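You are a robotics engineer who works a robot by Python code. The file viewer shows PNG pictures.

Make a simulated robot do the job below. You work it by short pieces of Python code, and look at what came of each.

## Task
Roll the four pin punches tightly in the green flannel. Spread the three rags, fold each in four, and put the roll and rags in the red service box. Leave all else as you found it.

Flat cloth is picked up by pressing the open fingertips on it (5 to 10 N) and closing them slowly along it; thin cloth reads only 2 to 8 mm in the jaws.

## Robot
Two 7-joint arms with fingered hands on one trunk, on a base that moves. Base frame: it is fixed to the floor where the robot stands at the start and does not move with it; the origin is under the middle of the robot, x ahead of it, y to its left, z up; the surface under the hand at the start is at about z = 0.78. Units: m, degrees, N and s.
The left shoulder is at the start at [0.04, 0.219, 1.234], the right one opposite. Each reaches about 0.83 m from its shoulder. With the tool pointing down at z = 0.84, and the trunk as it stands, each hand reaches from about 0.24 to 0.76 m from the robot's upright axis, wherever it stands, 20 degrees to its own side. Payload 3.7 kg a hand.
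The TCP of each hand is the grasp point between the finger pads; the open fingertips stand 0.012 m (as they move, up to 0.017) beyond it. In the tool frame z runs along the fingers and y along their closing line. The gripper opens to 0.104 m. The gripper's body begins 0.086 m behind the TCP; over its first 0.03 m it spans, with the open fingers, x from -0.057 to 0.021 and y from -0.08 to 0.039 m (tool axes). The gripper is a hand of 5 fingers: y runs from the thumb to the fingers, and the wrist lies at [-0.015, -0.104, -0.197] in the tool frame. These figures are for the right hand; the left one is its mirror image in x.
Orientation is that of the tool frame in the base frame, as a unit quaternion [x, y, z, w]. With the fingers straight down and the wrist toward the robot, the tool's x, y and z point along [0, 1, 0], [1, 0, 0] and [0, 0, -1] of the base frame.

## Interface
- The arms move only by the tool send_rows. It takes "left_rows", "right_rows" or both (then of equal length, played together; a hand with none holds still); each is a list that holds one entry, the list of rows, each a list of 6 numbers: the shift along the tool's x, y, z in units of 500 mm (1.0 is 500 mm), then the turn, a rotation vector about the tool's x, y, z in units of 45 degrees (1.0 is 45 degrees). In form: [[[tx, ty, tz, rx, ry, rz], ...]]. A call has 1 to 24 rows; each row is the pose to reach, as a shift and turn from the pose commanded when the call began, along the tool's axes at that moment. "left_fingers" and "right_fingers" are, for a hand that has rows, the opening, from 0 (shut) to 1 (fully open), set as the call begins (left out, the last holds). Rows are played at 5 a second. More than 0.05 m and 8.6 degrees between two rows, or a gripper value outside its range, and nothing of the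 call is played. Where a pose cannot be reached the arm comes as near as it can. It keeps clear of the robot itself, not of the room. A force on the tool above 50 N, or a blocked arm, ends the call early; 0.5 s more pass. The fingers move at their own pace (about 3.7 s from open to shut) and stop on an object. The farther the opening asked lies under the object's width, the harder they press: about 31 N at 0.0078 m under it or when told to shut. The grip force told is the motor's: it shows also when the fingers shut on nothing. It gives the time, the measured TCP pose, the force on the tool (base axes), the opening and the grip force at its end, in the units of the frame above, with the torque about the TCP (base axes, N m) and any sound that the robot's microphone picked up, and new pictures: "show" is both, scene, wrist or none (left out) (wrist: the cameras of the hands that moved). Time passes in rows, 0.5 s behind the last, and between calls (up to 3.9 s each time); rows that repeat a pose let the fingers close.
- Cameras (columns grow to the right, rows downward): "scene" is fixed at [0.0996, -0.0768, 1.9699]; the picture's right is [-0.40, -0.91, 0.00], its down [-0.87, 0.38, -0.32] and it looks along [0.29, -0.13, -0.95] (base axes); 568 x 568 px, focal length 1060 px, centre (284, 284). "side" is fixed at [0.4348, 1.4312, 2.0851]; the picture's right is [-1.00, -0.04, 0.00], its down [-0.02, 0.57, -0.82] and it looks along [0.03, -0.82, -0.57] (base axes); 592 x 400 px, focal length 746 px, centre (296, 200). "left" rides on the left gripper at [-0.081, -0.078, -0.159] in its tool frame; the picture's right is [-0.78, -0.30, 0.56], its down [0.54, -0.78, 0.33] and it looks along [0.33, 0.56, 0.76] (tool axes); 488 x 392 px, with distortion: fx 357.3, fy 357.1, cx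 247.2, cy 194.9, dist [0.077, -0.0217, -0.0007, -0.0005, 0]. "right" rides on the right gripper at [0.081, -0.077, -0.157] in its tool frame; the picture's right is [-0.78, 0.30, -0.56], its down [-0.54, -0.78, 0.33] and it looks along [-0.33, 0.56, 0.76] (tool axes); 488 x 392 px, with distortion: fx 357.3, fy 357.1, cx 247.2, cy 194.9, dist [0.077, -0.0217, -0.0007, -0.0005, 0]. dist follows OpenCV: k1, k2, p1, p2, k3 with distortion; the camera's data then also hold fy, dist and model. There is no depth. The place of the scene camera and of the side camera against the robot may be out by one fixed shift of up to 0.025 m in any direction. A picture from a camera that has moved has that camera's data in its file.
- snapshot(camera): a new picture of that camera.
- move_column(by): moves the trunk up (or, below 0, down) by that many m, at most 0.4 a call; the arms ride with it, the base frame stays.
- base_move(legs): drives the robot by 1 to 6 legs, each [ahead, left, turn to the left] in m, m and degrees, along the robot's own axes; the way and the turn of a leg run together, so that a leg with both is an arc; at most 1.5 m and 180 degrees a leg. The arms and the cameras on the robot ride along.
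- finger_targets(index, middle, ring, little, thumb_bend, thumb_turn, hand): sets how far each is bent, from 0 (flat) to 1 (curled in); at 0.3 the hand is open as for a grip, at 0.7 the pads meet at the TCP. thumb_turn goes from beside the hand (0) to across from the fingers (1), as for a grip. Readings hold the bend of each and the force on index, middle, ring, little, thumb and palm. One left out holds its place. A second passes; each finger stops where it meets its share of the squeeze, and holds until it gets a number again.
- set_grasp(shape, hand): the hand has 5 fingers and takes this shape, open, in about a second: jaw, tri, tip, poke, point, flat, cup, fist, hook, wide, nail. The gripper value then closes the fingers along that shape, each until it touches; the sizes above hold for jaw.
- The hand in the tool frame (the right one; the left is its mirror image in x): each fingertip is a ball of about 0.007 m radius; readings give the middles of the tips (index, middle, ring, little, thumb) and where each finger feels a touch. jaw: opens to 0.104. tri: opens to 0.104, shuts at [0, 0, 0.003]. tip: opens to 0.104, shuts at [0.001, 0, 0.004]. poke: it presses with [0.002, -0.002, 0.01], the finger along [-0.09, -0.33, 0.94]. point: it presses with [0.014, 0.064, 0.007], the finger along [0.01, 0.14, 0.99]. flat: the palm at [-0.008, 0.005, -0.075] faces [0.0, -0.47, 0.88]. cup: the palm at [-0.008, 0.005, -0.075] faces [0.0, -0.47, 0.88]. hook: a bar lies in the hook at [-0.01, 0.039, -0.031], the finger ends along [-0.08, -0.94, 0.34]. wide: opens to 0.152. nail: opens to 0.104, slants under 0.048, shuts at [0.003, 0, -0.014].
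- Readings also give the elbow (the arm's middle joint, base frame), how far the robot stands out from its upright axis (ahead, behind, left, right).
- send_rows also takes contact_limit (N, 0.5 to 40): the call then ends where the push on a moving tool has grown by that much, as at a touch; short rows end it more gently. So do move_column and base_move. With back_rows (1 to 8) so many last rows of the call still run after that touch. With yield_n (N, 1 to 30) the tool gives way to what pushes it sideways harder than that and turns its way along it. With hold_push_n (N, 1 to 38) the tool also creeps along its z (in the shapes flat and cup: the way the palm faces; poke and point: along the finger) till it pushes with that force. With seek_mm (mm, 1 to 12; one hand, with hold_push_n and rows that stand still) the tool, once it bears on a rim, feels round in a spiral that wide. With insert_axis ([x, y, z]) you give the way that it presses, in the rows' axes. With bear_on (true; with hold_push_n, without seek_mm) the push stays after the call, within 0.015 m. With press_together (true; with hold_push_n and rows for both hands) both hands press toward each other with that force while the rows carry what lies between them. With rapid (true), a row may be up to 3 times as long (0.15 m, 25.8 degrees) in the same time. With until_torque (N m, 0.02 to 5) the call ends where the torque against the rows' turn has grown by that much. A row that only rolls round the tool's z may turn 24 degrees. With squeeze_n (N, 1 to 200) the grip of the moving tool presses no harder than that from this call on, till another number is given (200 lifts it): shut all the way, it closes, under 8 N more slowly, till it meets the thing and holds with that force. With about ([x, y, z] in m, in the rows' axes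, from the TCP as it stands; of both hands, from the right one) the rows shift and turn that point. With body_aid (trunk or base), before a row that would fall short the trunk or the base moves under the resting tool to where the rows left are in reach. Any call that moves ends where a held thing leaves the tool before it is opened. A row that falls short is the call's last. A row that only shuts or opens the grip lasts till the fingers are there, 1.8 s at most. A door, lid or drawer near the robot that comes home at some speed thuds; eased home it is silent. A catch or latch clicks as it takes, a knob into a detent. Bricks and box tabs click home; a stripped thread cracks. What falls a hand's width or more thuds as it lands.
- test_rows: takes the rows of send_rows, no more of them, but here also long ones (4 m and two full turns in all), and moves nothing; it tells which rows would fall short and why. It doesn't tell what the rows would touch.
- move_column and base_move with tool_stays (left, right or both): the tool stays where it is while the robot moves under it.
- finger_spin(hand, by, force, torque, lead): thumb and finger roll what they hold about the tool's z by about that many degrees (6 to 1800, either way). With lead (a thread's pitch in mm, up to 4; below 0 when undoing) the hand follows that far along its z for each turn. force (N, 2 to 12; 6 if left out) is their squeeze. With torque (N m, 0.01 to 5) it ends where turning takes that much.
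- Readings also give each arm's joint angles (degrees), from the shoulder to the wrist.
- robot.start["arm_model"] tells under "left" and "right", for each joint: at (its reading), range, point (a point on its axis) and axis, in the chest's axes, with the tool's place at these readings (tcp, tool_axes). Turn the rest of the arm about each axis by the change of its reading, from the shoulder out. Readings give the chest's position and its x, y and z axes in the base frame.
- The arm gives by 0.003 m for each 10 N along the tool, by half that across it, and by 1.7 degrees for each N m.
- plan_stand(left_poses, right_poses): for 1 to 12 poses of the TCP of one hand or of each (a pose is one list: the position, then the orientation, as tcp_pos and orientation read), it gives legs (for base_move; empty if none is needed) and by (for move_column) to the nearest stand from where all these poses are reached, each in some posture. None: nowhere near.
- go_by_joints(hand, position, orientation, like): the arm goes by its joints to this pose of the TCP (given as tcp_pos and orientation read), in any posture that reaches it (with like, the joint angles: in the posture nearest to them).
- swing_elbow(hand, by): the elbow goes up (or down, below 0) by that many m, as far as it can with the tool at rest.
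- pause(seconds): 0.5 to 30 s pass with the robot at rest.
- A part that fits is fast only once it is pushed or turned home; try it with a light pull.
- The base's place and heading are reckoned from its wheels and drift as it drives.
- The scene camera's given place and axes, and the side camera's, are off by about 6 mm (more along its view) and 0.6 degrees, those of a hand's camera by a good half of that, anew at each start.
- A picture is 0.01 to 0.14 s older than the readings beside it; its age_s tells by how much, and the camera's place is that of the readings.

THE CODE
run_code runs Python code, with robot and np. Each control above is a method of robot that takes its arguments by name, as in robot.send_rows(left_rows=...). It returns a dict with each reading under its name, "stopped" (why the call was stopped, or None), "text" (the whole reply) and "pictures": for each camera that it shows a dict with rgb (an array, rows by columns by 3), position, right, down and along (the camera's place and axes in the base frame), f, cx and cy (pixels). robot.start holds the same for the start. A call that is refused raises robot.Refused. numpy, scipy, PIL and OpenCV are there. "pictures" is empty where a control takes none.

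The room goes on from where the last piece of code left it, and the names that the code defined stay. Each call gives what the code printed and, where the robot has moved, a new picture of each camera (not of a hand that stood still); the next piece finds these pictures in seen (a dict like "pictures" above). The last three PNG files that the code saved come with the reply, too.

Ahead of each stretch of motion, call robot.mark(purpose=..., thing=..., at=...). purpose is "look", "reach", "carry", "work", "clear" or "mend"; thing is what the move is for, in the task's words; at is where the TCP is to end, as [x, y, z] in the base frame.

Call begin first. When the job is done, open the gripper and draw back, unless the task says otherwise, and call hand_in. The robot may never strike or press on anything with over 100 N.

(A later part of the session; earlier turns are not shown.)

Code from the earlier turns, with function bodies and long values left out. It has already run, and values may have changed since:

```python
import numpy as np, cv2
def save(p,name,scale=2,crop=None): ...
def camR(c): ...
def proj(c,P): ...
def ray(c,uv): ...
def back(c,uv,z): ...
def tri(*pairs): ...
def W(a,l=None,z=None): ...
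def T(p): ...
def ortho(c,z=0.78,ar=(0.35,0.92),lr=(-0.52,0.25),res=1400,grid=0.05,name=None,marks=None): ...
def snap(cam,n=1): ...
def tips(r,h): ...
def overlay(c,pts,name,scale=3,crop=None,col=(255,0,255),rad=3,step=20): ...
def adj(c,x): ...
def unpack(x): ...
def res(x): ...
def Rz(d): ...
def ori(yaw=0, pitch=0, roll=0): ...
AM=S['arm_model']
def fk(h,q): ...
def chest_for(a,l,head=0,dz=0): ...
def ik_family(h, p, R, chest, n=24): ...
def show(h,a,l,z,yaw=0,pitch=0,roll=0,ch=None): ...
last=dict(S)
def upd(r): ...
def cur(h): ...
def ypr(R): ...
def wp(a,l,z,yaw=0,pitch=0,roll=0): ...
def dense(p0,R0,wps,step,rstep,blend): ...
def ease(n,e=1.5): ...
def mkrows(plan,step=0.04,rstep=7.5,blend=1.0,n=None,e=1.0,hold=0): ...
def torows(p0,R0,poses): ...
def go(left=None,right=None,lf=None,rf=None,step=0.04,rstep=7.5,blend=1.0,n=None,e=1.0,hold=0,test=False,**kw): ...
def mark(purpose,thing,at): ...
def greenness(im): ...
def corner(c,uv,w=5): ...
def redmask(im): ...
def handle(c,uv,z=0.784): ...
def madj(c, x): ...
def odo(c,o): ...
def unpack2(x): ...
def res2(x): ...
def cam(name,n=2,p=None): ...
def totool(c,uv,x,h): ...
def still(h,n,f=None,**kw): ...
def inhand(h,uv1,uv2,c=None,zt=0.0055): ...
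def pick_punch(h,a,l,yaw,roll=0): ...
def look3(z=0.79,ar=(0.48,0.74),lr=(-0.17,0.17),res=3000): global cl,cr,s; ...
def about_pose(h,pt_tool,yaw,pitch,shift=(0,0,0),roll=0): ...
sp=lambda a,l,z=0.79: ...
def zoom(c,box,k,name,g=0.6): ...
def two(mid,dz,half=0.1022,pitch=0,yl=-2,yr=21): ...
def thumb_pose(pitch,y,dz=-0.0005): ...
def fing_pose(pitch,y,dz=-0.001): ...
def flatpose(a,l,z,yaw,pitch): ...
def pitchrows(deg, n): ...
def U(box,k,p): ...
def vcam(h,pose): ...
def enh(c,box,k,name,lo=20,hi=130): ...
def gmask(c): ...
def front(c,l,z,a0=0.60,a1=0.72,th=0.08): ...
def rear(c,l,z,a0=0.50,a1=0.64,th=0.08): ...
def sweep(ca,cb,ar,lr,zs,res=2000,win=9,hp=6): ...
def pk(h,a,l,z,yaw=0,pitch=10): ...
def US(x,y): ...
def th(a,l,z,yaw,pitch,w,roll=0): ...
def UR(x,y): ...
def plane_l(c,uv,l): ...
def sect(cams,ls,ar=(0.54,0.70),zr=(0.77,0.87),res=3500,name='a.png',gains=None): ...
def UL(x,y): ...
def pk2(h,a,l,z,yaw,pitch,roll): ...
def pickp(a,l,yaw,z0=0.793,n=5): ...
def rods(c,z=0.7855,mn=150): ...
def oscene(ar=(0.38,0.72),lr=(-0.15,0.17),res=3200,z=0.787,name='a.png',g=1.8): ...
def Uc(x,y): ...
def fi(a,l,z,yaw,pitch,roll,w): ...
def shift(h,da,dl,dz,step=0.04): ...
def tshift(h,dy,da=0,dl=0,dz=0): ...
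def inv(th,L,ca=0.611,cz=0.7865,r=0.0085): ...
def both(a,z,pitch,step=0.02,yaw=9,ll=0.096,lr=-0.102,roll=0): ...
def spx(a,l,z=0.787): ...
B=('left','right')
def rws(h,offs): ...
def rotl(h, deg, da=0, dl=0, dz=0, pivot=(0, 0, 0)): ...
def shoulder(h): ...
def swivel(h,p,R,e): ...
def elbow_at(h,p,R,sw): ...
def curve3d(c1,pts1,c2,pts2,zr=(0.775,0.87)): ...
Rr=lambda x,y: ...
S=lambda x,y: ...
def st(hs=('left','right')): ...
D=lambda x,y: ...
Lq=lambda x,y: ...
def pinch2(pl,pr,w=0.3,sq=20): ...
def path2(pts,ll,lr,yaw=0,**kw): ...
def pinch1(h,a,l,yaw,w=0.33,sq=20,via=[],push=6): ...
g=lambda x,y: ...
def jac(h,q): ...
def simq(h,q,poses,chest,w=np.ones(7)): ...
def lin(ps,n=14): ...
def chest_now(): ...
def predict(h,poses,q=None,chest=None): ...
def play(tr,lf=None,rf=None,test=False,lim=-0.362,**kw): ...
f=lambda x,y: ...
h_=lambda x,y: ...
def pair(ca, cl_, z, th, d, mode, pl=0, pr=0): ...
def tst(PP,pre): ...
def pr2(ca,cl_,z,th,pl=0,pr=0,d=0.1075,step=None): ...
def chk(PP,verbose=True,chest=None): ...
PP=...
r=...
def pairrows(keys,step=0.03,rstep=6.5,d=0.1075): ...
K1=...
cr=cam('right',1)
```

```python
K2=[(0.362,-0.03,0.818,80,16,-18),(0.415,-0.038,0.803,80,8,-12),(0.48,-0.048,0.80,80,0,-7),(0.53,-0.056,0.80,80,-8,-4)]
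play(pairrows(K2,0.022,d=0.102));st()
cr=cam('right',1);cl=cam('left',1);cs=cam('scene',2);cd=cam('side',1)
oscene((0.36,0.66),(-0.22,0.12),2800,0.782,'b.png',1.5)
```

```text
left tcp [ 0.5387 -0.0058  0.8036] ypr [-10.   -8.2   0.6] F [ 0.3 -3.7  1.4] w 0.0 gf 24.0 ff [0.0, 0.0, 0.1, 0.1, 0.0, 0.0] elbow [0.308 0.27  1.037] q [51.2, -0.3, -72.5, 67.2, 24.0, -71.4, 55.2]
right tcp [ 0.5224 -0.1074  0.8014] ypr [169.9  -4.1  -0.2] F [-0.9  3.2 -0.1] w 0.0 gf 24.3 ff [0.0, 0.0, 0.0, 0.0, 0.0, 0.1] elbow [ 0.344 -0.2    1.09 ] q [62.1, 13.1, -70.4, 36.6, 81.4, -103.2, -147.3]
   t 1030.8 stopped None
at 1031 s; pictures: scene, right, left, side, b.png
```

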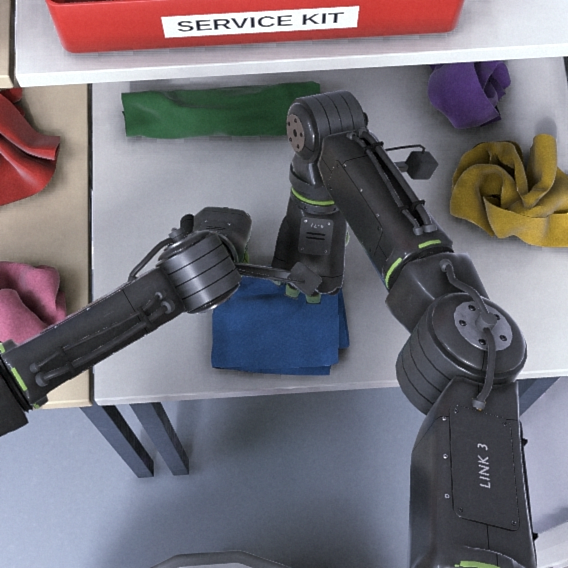

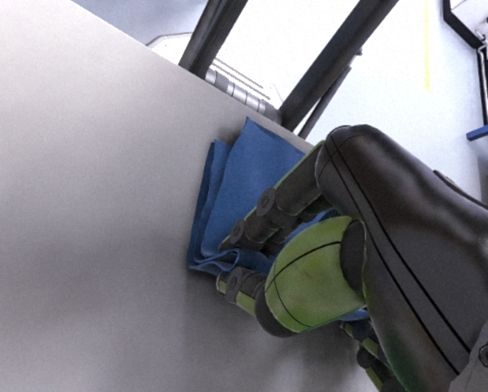

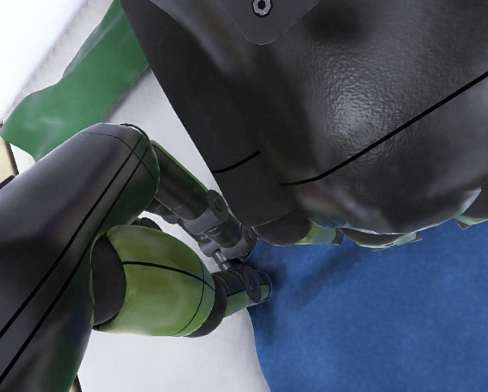

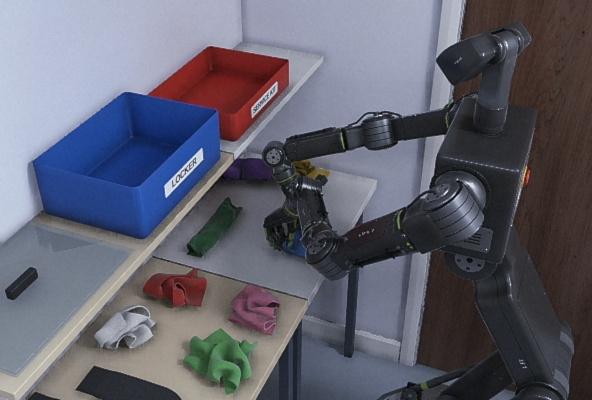

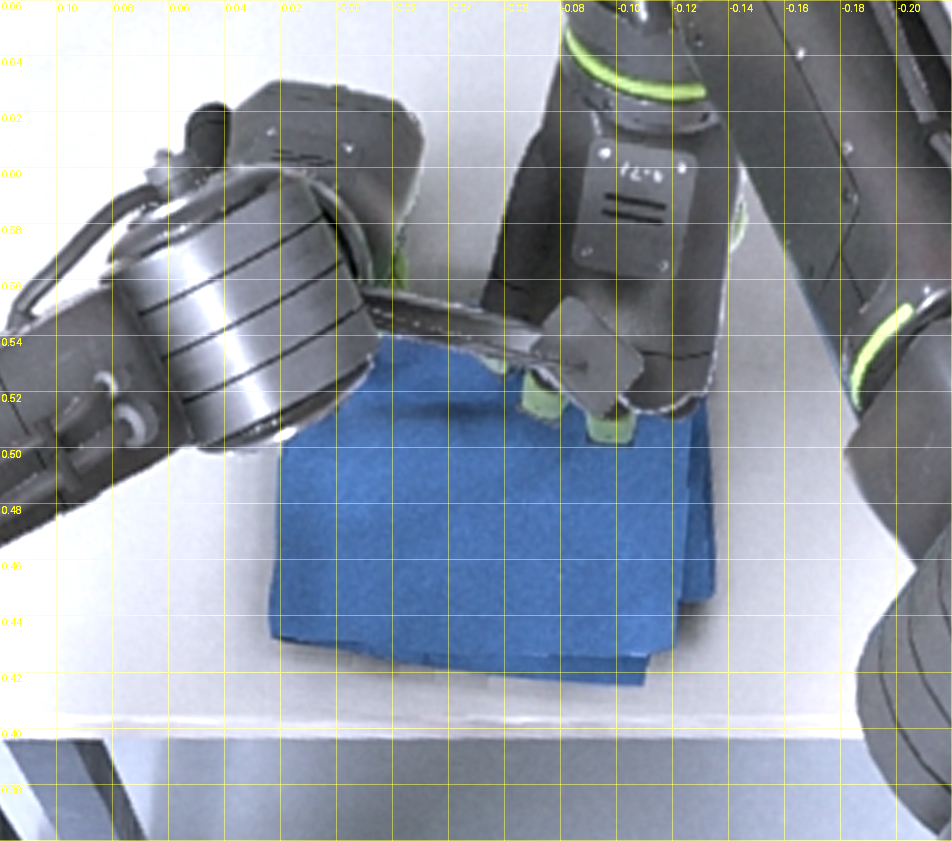

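```python
mark('clear','blue rag',[0.55,-0.11,0.87])
still(B,4,0.32)
play(pairrows([(0.53,-0.056,0.80,80,-8,-4),(0.540,-0.058,0.812,80,-8,-7),(0.556,-0.061,0.835,80,-6,-12),(0.556,-0.061,0.868,80,-2,-16)],0.016,d=0.104));st()
cr=cam('right',1);cl=cam('left',1)
go(left=[wp(0.55,0.06,0.89,-6,6,0),wp(0.51,0.16,0.93,0,22,0)],right=[wp(0.53,-0.15,0.885,130,-10,0),wp(0.52,-0.19,0.89,70,0,0),wp(0.52,-0.21,0.89,25,4,0)],step=0.04,test='q')
```

```text
left tcp [ 0.5653 -0.0098  0.8728] ypr [-10.   -1.9  -0.3] F [-0.3 -0.4  0.4] w 0.0343 gf 0.0 ff [0.0, 0.0, 0.0, 0.0, 0.0, 0.1] elbow [0.326 0.279 1.06 ] q [56.3, 1.4, -70.8, 73.8, 23.7, -74.8, 56.7]
right tcp [ 0.5466 -0.1131  0.8685] ypr [170.  -16.1  -0.1] F [0.1 0.1 0.7] w 0.0338 gf 0.0 ff [0.0, 0.0, 0.0, 0.1, 0.0, 0.0] elbow [ 0.339 -0.256  1.113] q [65.5, 23.2, -69.9, 60.2, 80.4, -101.7, -134.6]
   t 1034.9 stopped None
left elbow l min 0.283 max 0.454 zmax 1.058 wrist l min 0.027 q end [ 45.  34. -72. 120.  -4. -83.  75.] margin [111.  25.  75.  24. 141.  32.  97.]
right elbow l min -0.420 max -0.256 zmax 1.112 wrist l min -0.294 q end [ 31.  61. -44. 105.  57. -48.  12.] margin [97. 47. 78. 39. 71. 13. 39.]
at 1035 s; pictures: scene, right, left, side
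```

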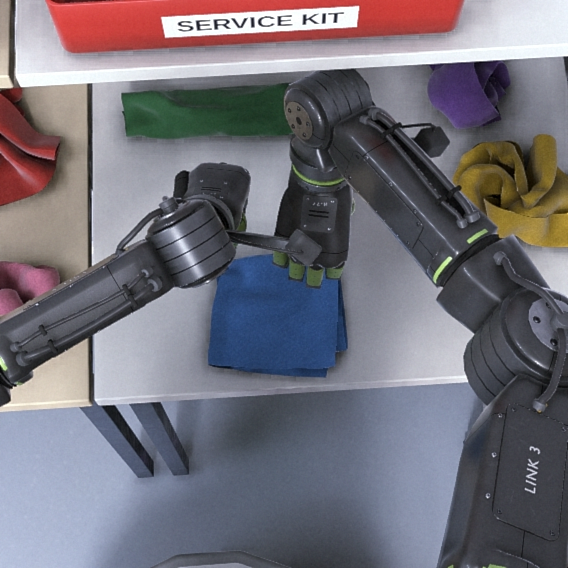

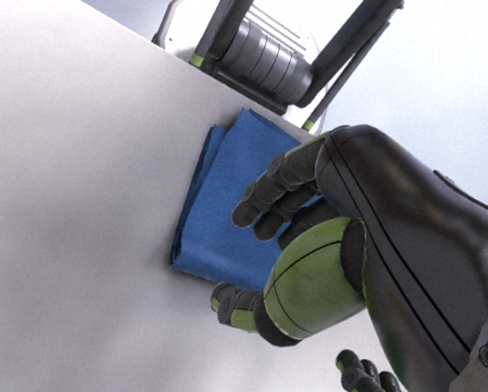

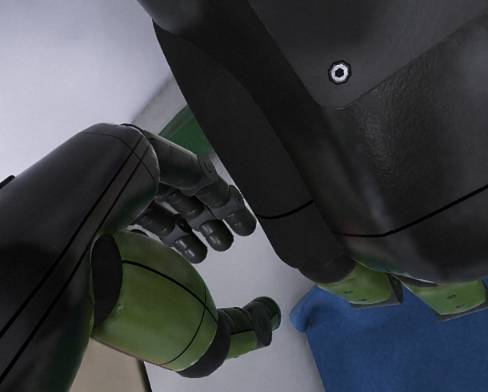

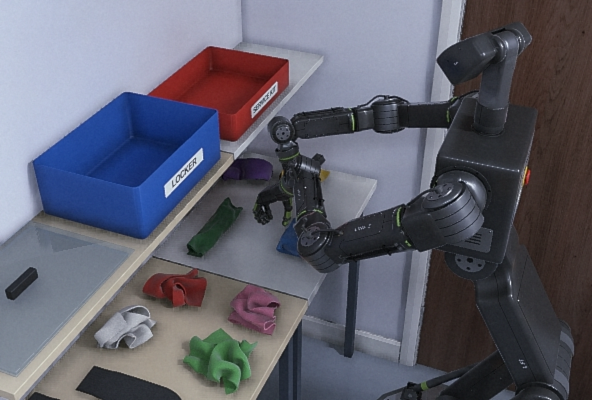

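```python
def chk1(h,wps,q=None,chest=None):
    q=last[h+'_joint angles'] if q is None else q;p0,R0=cur(h);rg=np.array(AM[h]['range'])
    for w in wps:
        f,Ln=dense(p0,R0,[w[:2]],0.02,5,0.01)
        ps=[f(s) for s in np.linspace(0,Ln,int(Ln)+2)]
        Q,P=predict(h,ps,q,chest);q=Q[-1];p0,R0=w[:2]
        print(h,T(p0).round(3),q.round(0),'elbow',P[-1,3].round(3),'min l %.3f'%P[:,3,1].min(),'wrist',P[-1,5].round(3),'mg',np.minimum(Q-rg[:,0],rg[:,1]-Q).min().round(0))
chk1('right',[wp(0.55,-0.10,0.875,130,-10,0),wp(0.55,-0.085,0.87,80,0,0),wp(0.53,-0.08,0.86,30,0,0),wp(0.49,-0.08,0.85,-8,0,0)])
```

```text
right [ 0.55  -0.1    0.875] [  63.   23.  -61.   55.   86.  -95. -103.] elbow [ 0.335 -0.256  1.103] min l -0.256 wrist [ 0.605 -0.143  1.087] mg 13.0
right [ 0.55  -0.085  0.87 ] [ 50.  35. -51.  74.  86. -70. -56.] elbow [ 0.281 -0.314  1.066] min l -0.314 wrist [ 0.547 -0.19   1.067] mg 20.0
right [ 0.53 -0.08  0.86] [ 37.  40. -50. 101.  43. -61.  17.] elbow [ 0.229 -0.34   1.037] min l -0.344 wrist [ 0.447 -0.145  1.057] mg 43.0
right [ 0.49 -0.08  0.85] [ 27.  32. -47. 112.  10. -85.  59.] elbow [ 0.204 -0.304  0.991] min l -0.340 wrist [ 0.384 -0.08   1.047] mg 30.0
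at 1035 s; pictures: none, as the robot has not moved
```

```python
mark('reach','blue rag',[0.49,-0.08,0.85])
go(left=[wp(0.555,0.08,0.89,-6,6,0),wp(0.53,0.15,0.915,0,16,0),wp(0.51,0.16,0.93,0,22,0)+(0.005,)],right=[wp(0.55,-0.10,0.875,130,-10,0),wp(0.55,-0.085,0.87,80,0,0),wp(0.53,-0.08,0.86,30,0,0),wp(0.49,-0.08,0.85,-8,0,0)],rf=0.7,step=0.04,rstep=8.2)
upd(robot.swing_elbow(hand='right',by=-0.045))
st()
cs=cam('scene',3);cr=cam('right',2)
oscene((0.36,0.66),(-0.22,0.12),2800,0.785,'b.png',1.5)
```

```text
left tcp [0.511  0.1602 0.93  ] ypr [ 0.1 21.6 -0.2] F [ 0.2 -0.2  0.3] w 0.0343 gf 0.2 ff [0.0, 0.0, 0.0, 0.1, 0.0, 0.0] elbow [0.251 0.453 1.04 ] q [44.1, 34.2, -70.8, 120.1, -3.2, -82.8, 74.4]
right tcp [ 0.4904 -0.0791  0.8495] ypr [-7.9 -0.1  0.1] F [0.1 0.6 0.6] w 0.072 gf 0.1 ff [0.0, 0.0, 0.1, 0.1, 0.0, 0.1] elbow [ 0.163 -0.244  0.944] q [15.8, 19.3, -30.0, 111.9, 1.0, -87.0, 41.5]
   t 1041.5 stopped None
at 1042 s; pictures: scene, right, left, side, b.png
```

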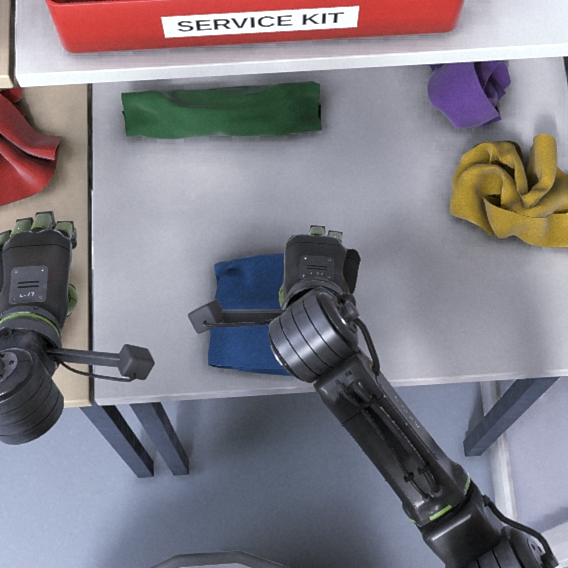

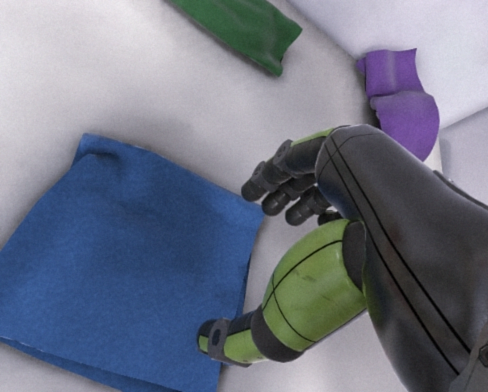

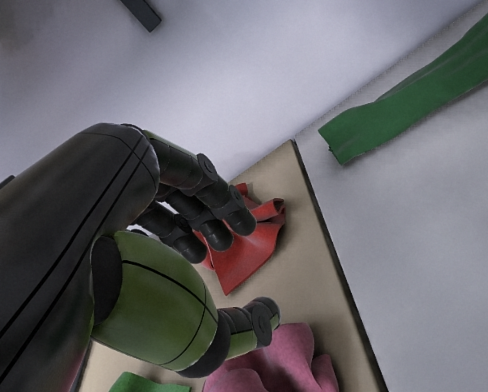

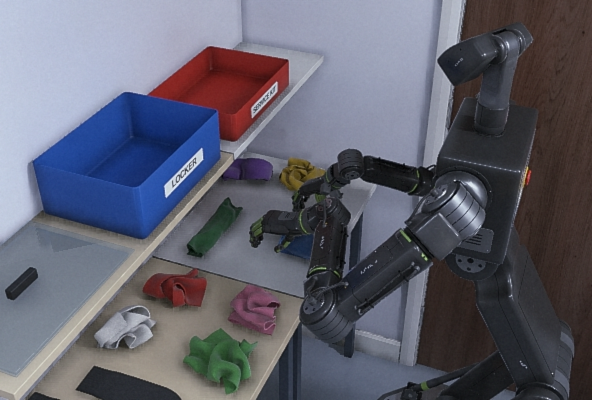

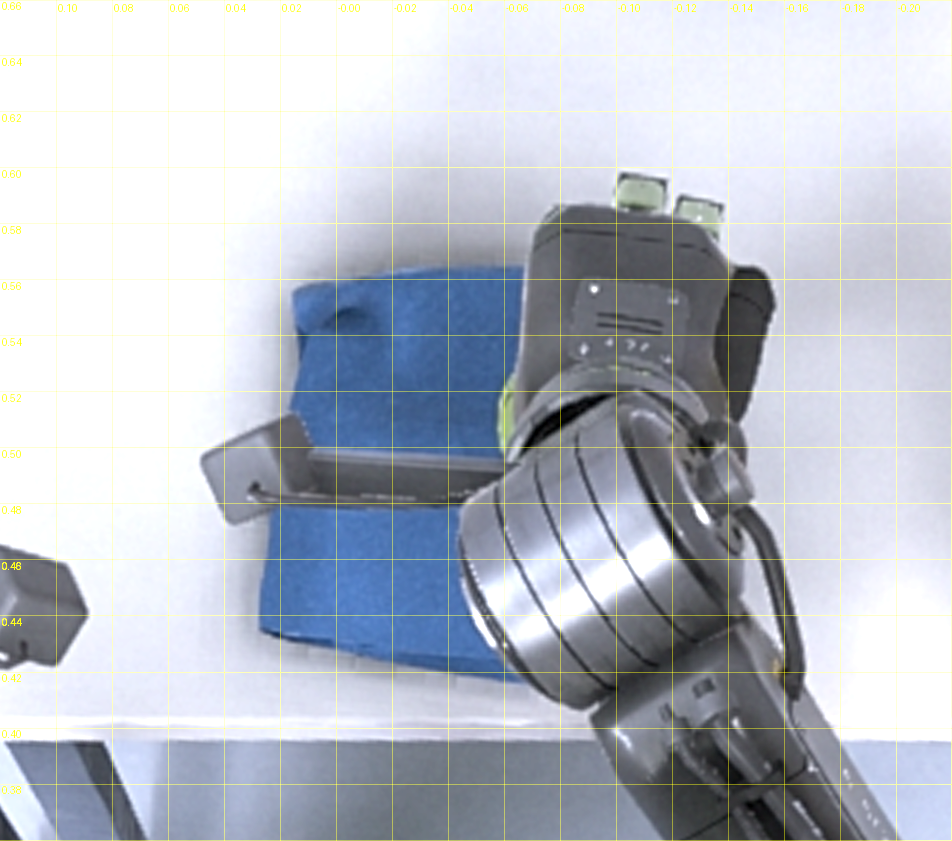

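```python
mark('carry','blue rag',[0.482,-0.305,0.793])
go(right=[wp(0.49,-0.08,0.799,-8,0,0)],step=0.018)
still('right',4,None,hold_push_n=4);st('right')
z=T(cur('right')[0])[2]
go(right=[wp(0.482,-0.305,z,-4,0,0)],step=0.018,hold_push_n=4);st('right')
cr=cam('right',2);cs=cam('scene',2)
```

```text
right tcp [ 0.4898 -0.0797  0.7945] ypr [-7.9  0.1  0.1] F [-0.   0.4  0.7] w 0.072 gf 0.0 ff [0.0, 0.0, 0.1, 0.1, 0.1, 0.1] elbow [ 0.144 -0.243  0.938] q [12.0, 19.0, -31.2, 104.8, -2.0, -76.9, 43.4]
   t 1044.0 stopped None
Traceback (most recent call last):
  File "code390", line 5, in <module>
    go(right=[wp(0.482,-0.305,z,-4,0,0)],step=0.018,hold_push_n=4);st('right')
    ~~^^^^^^^^^^^^^^^^^^^^^^^^^^^^^^^^^^^^^^^^^^^^^^^^^^^^^^^^^^^^
  File "code8", line 59, in go
    return play(mkrows(plan,step,rstep,blend,n,e,hold),lf,rf,test,**kw)
  File "code364", line 12, in play
    if m<lim and m<P[0,3,1]-0.002: raise RuntimeError(f'right elbow would reach l={m:.3f}')
                                   ^^^^^^^^^^^^^^^^^^^^^^^^^^^^^^^^^^^^^^^^^^^^^^^^^^^^^^^^
RuntimeError: right elbow would reach l=-0.381
at 1044 s; pictures: scene, right, side
```

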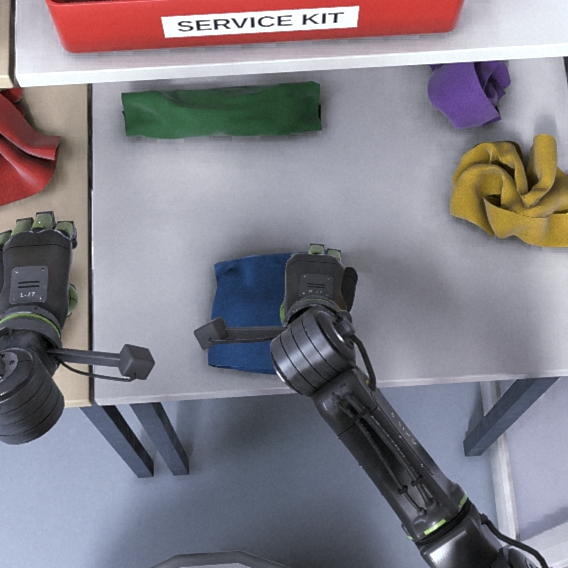

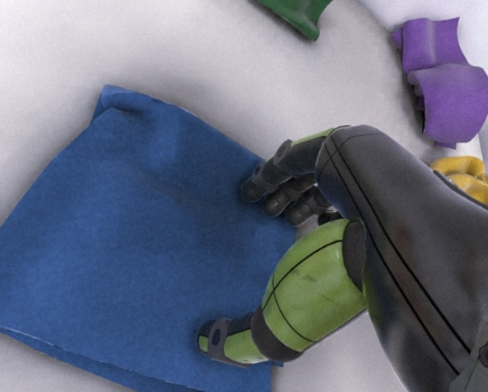

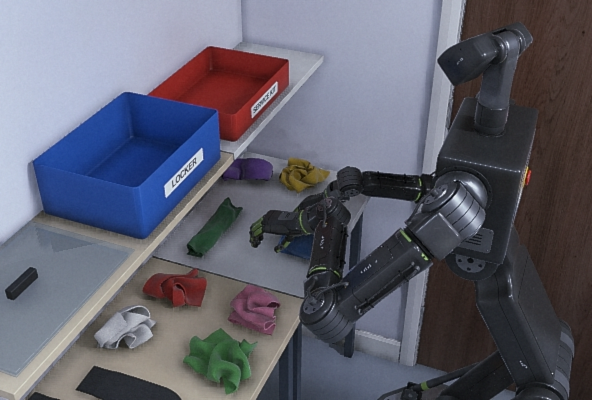

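```python
upd(robot.swing_elbow(hand='right',by=-0.016));st('right')
chk1('right',[wp(0.482,-0.305,0.79,-4,0,0)])
```

```text
right tcp [ 0.4897 -0.0793  0.7948] ypr [-7.9  0.   0.3] F [0.  0.4 0.5] w 0.072 gf 0.1 ff [0.1, 0.0, 0.1, 0.0, 0.0, 0.0] elbow [ 0.127 -0.208  0.925] q [8.3, 12.0, -23.5, 104.8, -5.9, -76.4, 34.6]
   t 1044.7 stopped None
right [ 0.482 -0.305  0.79 ] [  0.  39.  -4.  98.  30. -58.  15.] elbow [ 0.085 -0.346  0.984] min l -0.346 wrist [ 0.377 -0.313  0.987] mg 35.0
at 1045 s; pictures: scene, side
```

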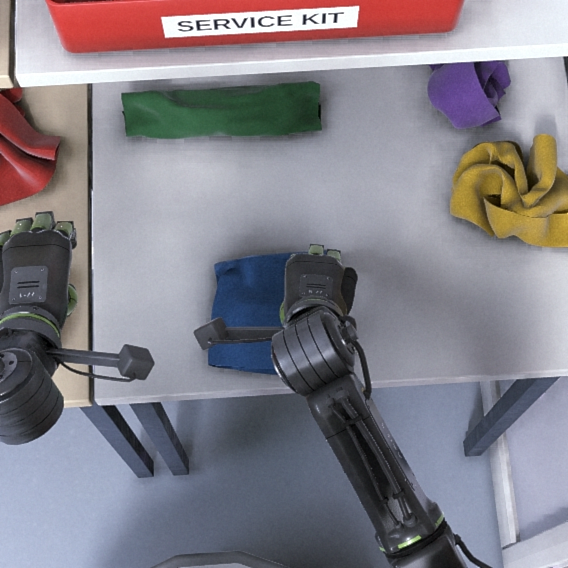

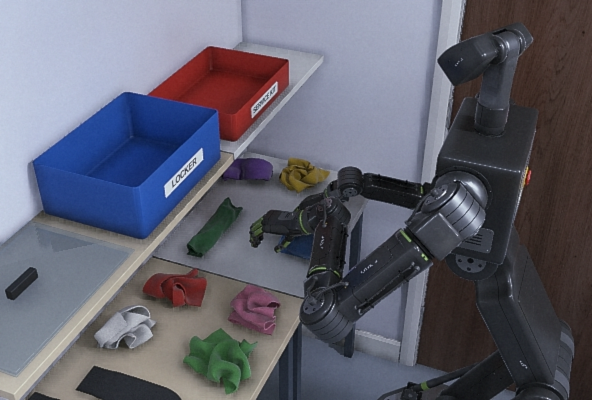

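```python
still('right',4,None,hold_push_n=4);st('right')
z=T(cur('right')[0])[2]
go(right=[wp(0.482,-0.305,z,-4,0,0)],step=0.018,hold_push_n=4);st('right')
cr=cam('right',2);cs=cam('scene',2)
```

```text
right tcp [ 0.4901 -0.0799  0.7922] ypr [-7.9  0.2  0.1] F [-0.   0.3  3.3] w 0.072 gf 0.0 ff [0.0, 0.0, 0.1, 0.1, 0.0, 0.0] elbow [ 0.126 -0.208  0.925] q [8.2, 12.1, -23.6, 104.4, -6.1, -75.8, 34.8]
   t 1045.7 stopped None
right tcp [ 0.4815 -0.3059  0.7916] ypr [-4.4 -0.3  0. ] F [-0.1  1.   3.7] w 0.0338 gf 0.3 ff [0.0, 0.0, 0.1, 0.0, 0.1, 0.0] elbow [ 0.084 -0.346  0.981] q [-0.3, 38.4, -3.4, 99.2, 29.1, -59.0, 15.7]
   t 1049.0 stopped None
at 1049 s; pictures: scene, right, side
```

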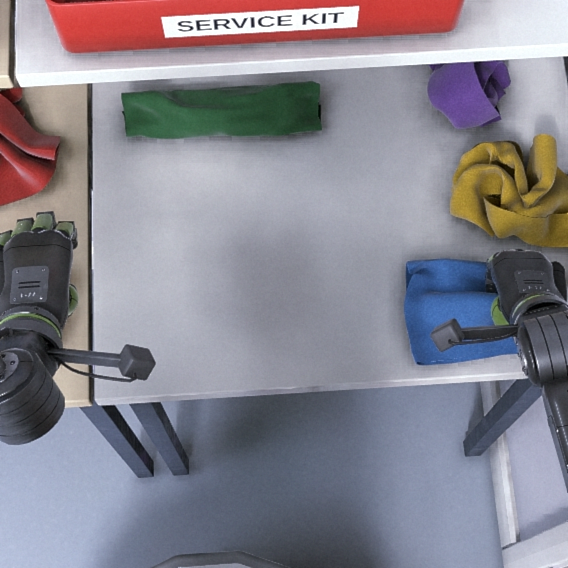

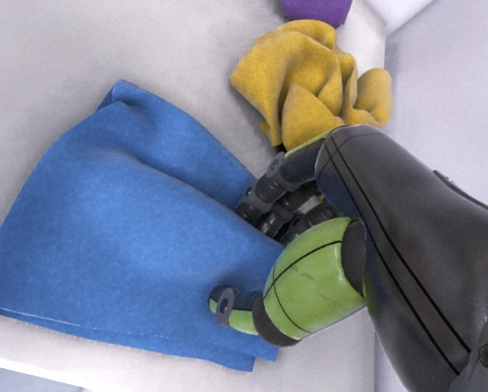

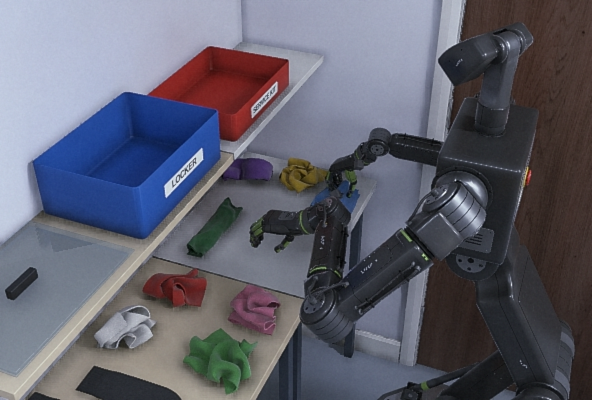

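```python
mark('mend','blue rag',[0.482,-0.305,0.792])
still('right',8,0.72,hold_push_n=3);st('right')
mark('clear','blue rag',[0.54,-0.24,0.89])
chk1('right',[wp(0.484,-0.303,0.83,-4,0,0),wp(0.54,-0.24,0.90,0,4,0)])
go(right=[wp(0.484,-0.303,0.83,-4,0,0)+(0.02,),wp(0.55,-0.22,0.90,0,4,0)],rf=0.72,step=0.035);st('right')
cr=cam('right',3);cs=cam('scene',3)
oscene((0.38,0.80),(-0.45,-0.10),2300,0.785,'b.png',1.4)
```

```text
right tcp [ 0.4816 -0.3058  0.7907] ypr [-4.4 -0.   0. ] F [0.5 0.4 3.1] w 0.0421 gf 0.7 ff [0.0, 0.0, 0.1, 0.0, 0.0, 0.0] elbow [ 0.083 -0.346  0.981] q [-0.4, 38.3, -3.4, 99.2, 28.9, -58.8, 15.7]
   t 1051.5 stopped None
right [ 0.484 -0.303  0.83 ] [  1.  41.  -2. 103.  31. -65.  17.] elbow [ 0.091 -0.354  0.99 ] min l -0.354 wrist [ 0.379 -0.311  1.027] mg 41.0
right [ 0.54 -0.24  0.9 ] [ 17.  36. -10. 106.  28. -74.  18.] elbow [ 0.157 -0.333  0.99 ] min l -0.354 wrist [ 0.422 -0.255  1.089] mg 38.0
right tcp [ 0.5499 -0.2187  0.8993] ypr [ 0.3  3.7 -0.2] F [-0.1  0.4  0.5] w 0.0733 gf 0.1 ff [0.0, 0.0, 0.0, 0.1, 0.0, 0.0] elbow [ 0.172 -0.32   0.985] q [19.3, 33.5, -12.6, 105.4, 25.3, -76.0, 19.7]
   t 1053.3 stopped None
at 1053 s; pictures: scene, right, side, b.png
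```

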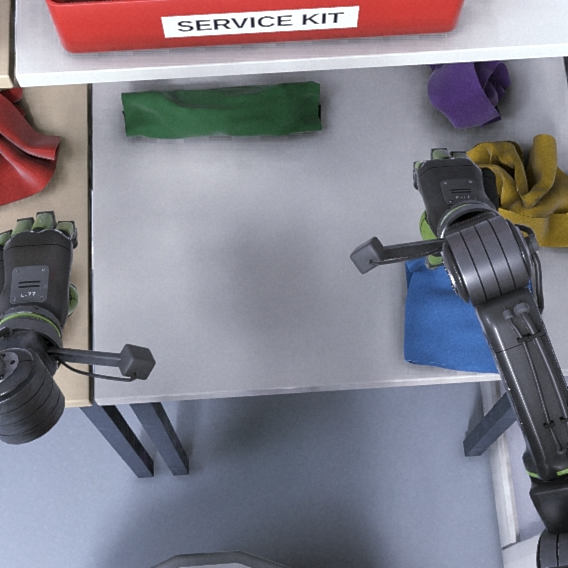

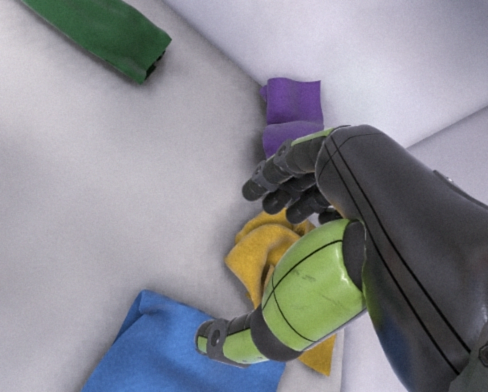

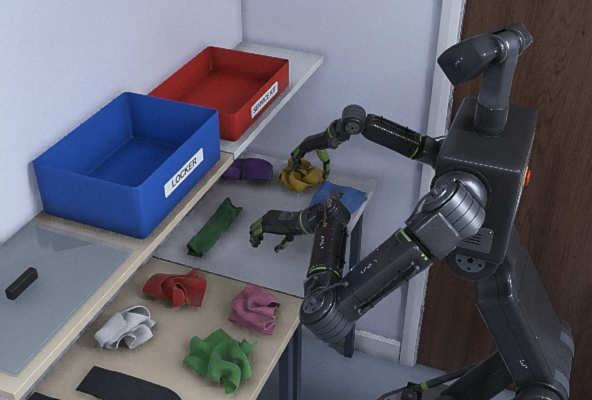

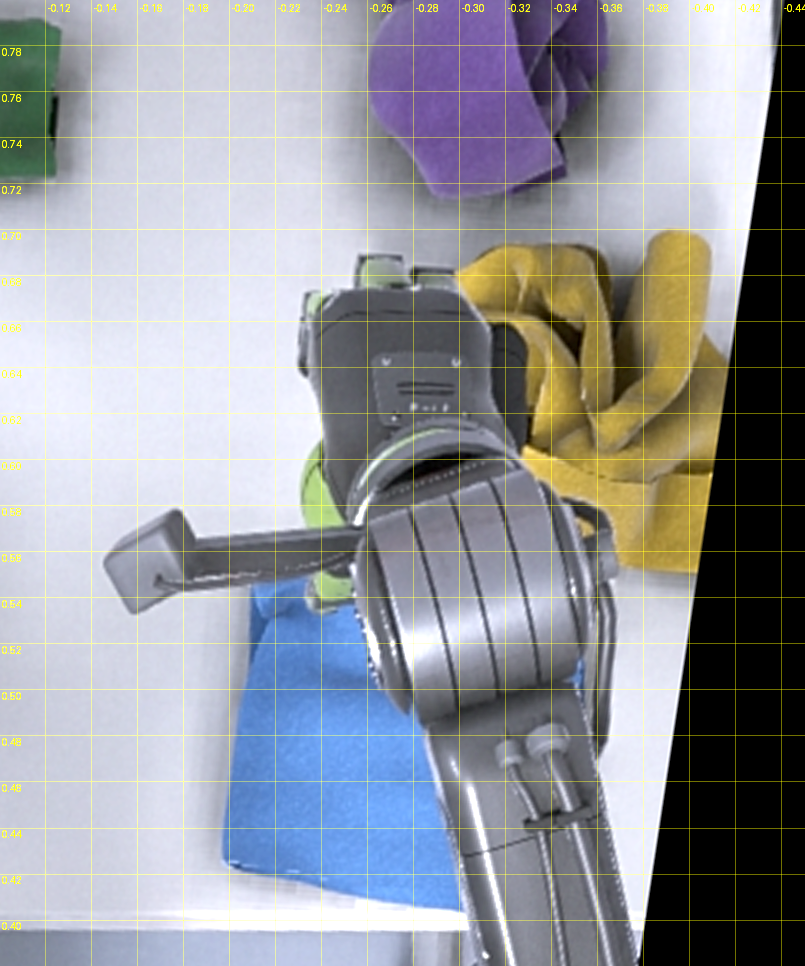

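```python
chk1('right',[wp(0.545,-0.33,0.885,-38,0,0)])
chk1('right',[wp(0.52,-0.34,0.875,-30,10,0)])
cl=cam('left',1);cd=cam('side',3)
enh(cd,(270,150,370,220),9,'a.png',0,150)
```

```text
right [ 0.545 -0.33   0.885] [ 21.  31.  -5.  96.   8. -86.  42.] elbow [ 0.179 -0.31   0.983] min l -0.319 wrist [ 0.453 -0.278  1.082] mg 29.0
right [ 0.52  -0.34   0.875] [  6.  33.  -0. 106.   6. -72.  39.] elbow [ 0.114 -0.322  0.969] min l -0.325 wrist [ 0.394 -0.284  1.051] mg 37.0
at 1053 s; pictures: a.png
```

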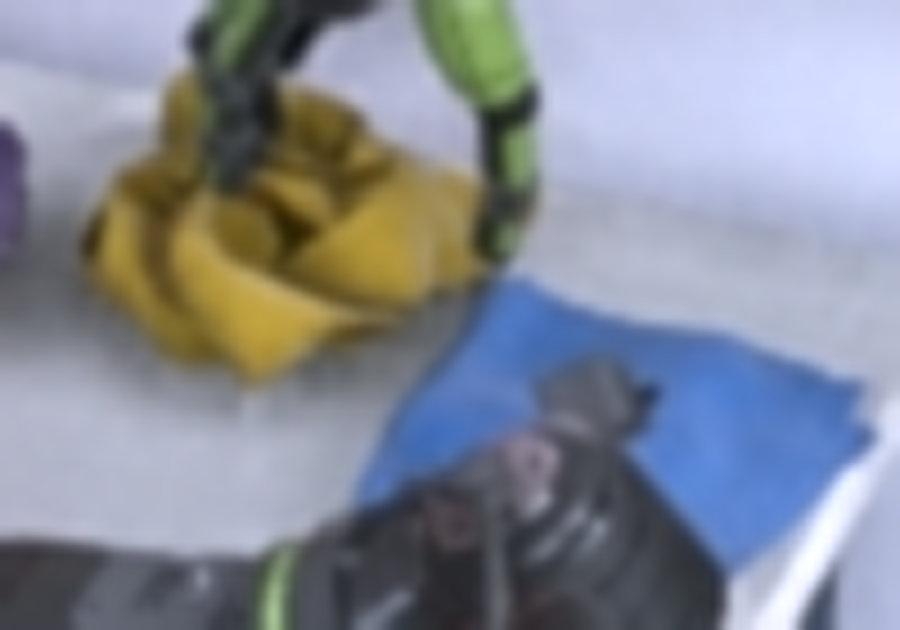

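```python
mark('reach','yellow rag',[0.53,-0.335,0.885])
go(right=[wp(0.53,-0.335,0.885,-38,4,0)],rf=0.3,step=0.035);st('right')
cr=cam('right',4);cs=cam('scene',3)
enh(cr,(60,20,360,300),3.5,'a.png',0,255)
enh(cs,(430,110,568,270),6,'b.png',0,190)
```

```text
right tcp [ 0.5293 -0.3354  0.8844] ypr [-37.7   4.2   0.4] F [0.  0.4 0.7] w 0.033 gf 0.1 ff [0.0, 0.0, 0.0, 0.1, 0.0, 0.0] elbow [ 0.151 -0.314  0.973] q [14.3, 31.4, -2.8, 102.8, 4.8, -84.0, 43.5]
   t 1055.2 stopped None
at 1055 s; pictures: scene, right, side, a.png, b.png
```

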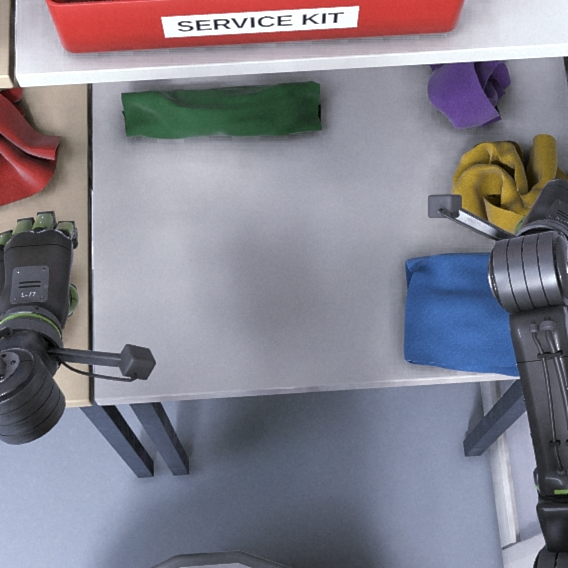

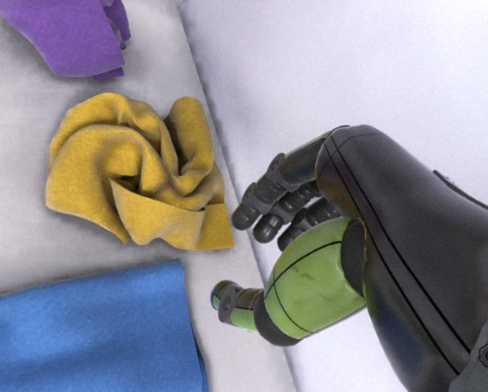

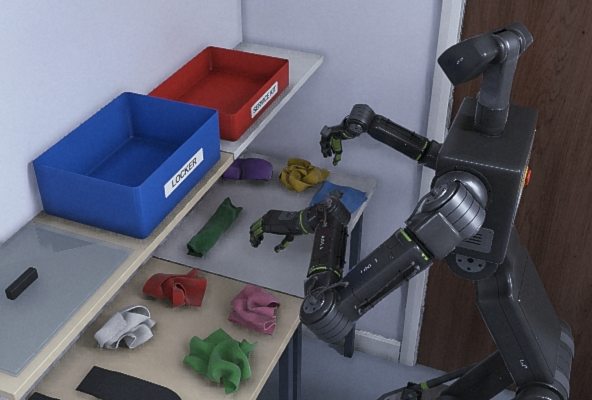

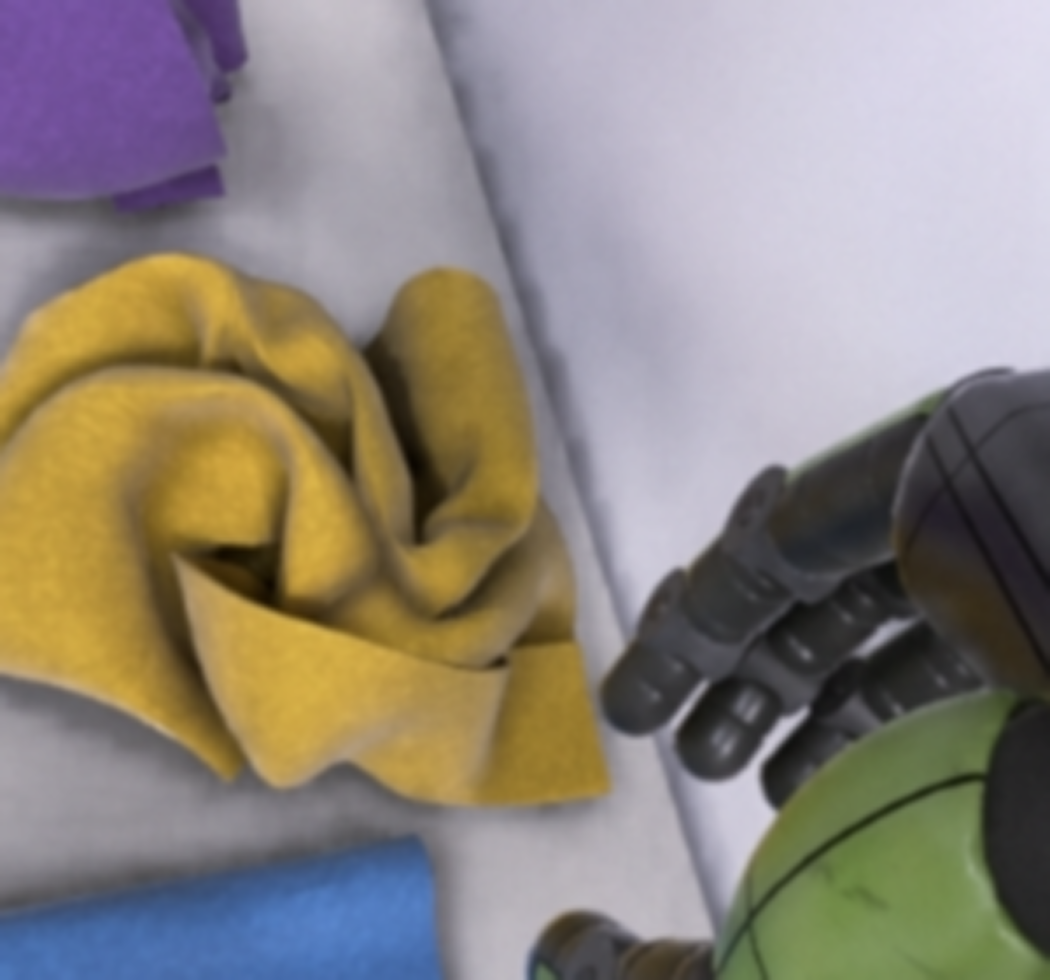

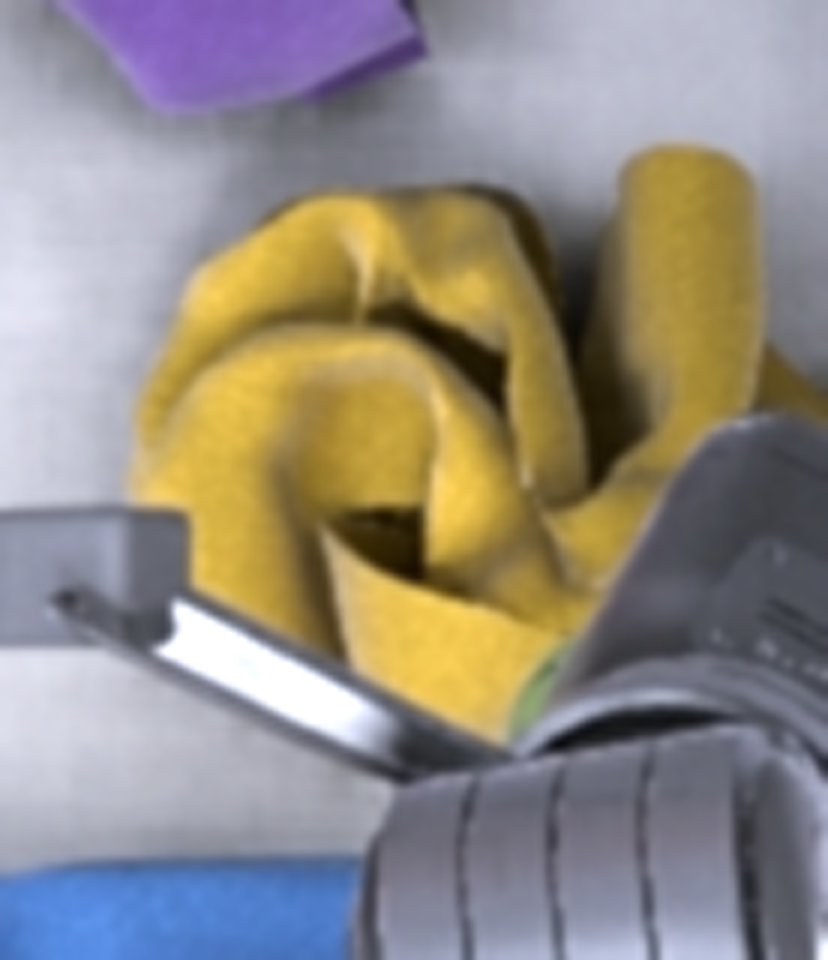

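```python
f=lambda x,y:(60+x/3.5,20+y/3.5);h_=lambda x,y:(430+x/6,110+y/6)
r=tri((cr,f(174,553)),(cs,h_(320,517)));print(T(r[0]).round(3),r[1])
print(curve3d(cr,[f(230,587),f(280,610),f(350,632)],cs,[h_(320,517),h_(370,565),h_(430,587),h_(490,607),h_(560,637)],(0.78,0.87)).round(3))
print(curve3d(cr,[f(186,610),f(205,670)],cs,[h_(320,517),h_(335,600),h_(352,670),h_(375,750)],(0.78,0.87)).round(3))
for p in [(280,785),(345,762),(420,802),(610,793),(578,642),(235,778),(505,665)]:
    print(p,T(back(cr,f(*p),0.782)).round(3),T(back(cr,f(*p),0.80)).round(3))
for p in [(200,375),(170,255),(440,268),(290,460)]: pass
print(T(tri((cr,f(215,360)),(cs,h_(360,320)))[0]).round(3),T(tri((cr,f(440,268)),(cs,h_(685,145)))[0]).round(3),T(tri((cr,f(272,545)),(cs,h_(425,508)))[0]).round(3))
enh(cr,(30,150,250,270),5,'a.png',0,255)
```

```text
[ 0.621 -0.311  0.787] [0.00040451061261375385, 0.00040451061261374057]
[[ 0.605 -0.315  0.804  0.016]
 [ 0.6   -0.326  0.801  0.038]
 [ 0.592 -0.337  0.807  0.037]]
[[ 0.608 -0.313  0.785  0.018]
 [ 0.593 -0.313  0.786  0.047]]
(280, 785) [ 0.567 -0.326  0.782] [ 0.562 -0.318  0.8  ]
(345, 762) [ 0.57  -0.342  0.782] [ 0.565 -0.333  0.8  ]
(420, 802) [ 0.558 -0.358  0.782] [ 0.554 -0.348  0.8  ]
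(610, 793) [ 0.552 -0.412  0.782] [ 0.549 -0.398  0.8  ]
(578, 642) [ 0.594 -0.415  0.782] [ 0.588 -0.401  0.8  ]
(235, 778) [ 0.57  -0.317  0.782] [ 0.565 -0.31   0.8  ]
(505, 665) [ 0.59  -0.39   0.782] [ 0.584 -0.378  0.8  ]
[ 0.651 -0.317  0.816] [ 0.692 -0.39   0.804] [ 0.619 -0.331  0.792]
at 1055 s; pictures: a.png
```

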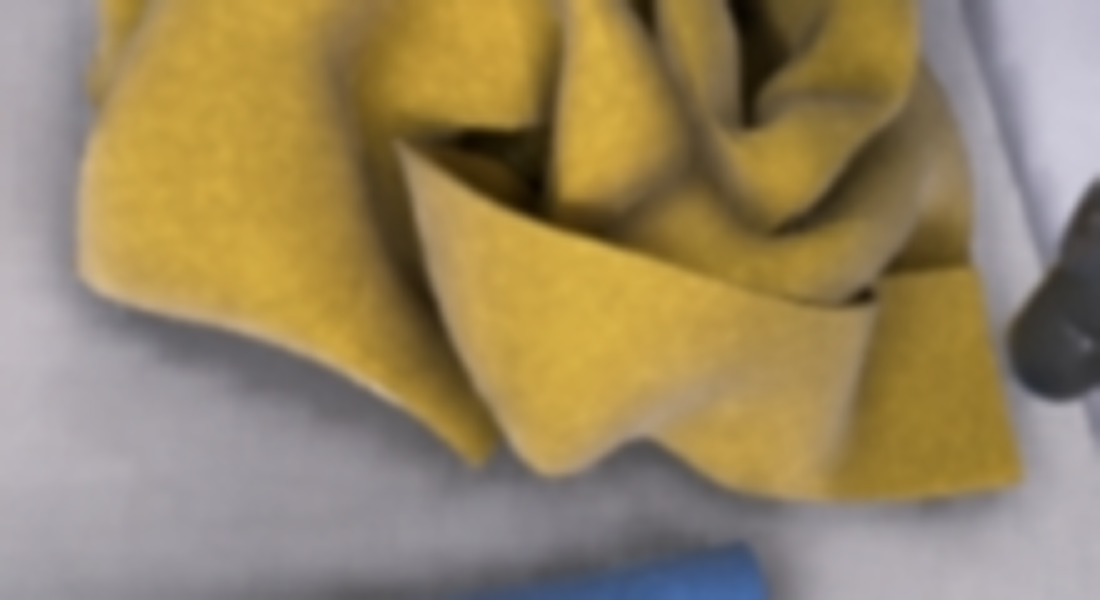

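```python
mark('reach','yellow rag',[0.643,-0.335,0.80])
go(right=[wp(0.62,-0.335,0.86,-20,0,0),wp(0.643,-0.335,0.835,-14,0,0),wp(0.643,-0.335,0.803,-14,0,0)+(0.012,)],rf=0.34,step=0.03)
still('right',6,0.34,hold_push_n=2.5);st('right')
z=T(cur('right')[0])[2]
W1=[wp(0.66,-0.30,z,-12,0,0),wp(0.662,-0.17,z,-6,0,0),wp(0.63,-0.06,z,0,0,0)]
chk1('right',W1)
cr=cam('right',1)
```

```text
right tcp [ 0.6437 -0.3358  0.801 ] ypr [-14.3  -0.3  -0.3] F [-0.1  0.5  1. ] w 0.0364 gf 0.1 ff [0.0, 0.0, 0.0, 0.0, 0.1, 0.0] elbow [ 0.246 -0.291  1.012] q [35.7, 27.4, -12.3, 57.2, 21.9, -55.1, 12.0]
   t 1058.8 stopped None
right [ 0.66  -0.3    0.801] [ 39.  24. -14.  54.  20. -54.  12.] elbow [ 0.263 -0.271  1.015] min l -0.288 wrist [ 0.555 -0.293  0.998] mg 47.0
right [ 0.662 -0.17   0.801] [ 37.  14. -20.  61.  12. -59.  19.] elbow [ 0.267 -0.22   0.997] min l -0.271 wrist [ 0.556 -0.174  0.998] mg 37.0
right [ 0.63  -0.06   0.801] [ 33.   7. -26.  70.   5. -64.  25.] elbow [ 0.252 -0.179  0.976] min l -0.220 wrist [ 0.525 -0.075  0.998] mg 30.0
at 1059 s; pictures: scene, right, side
```

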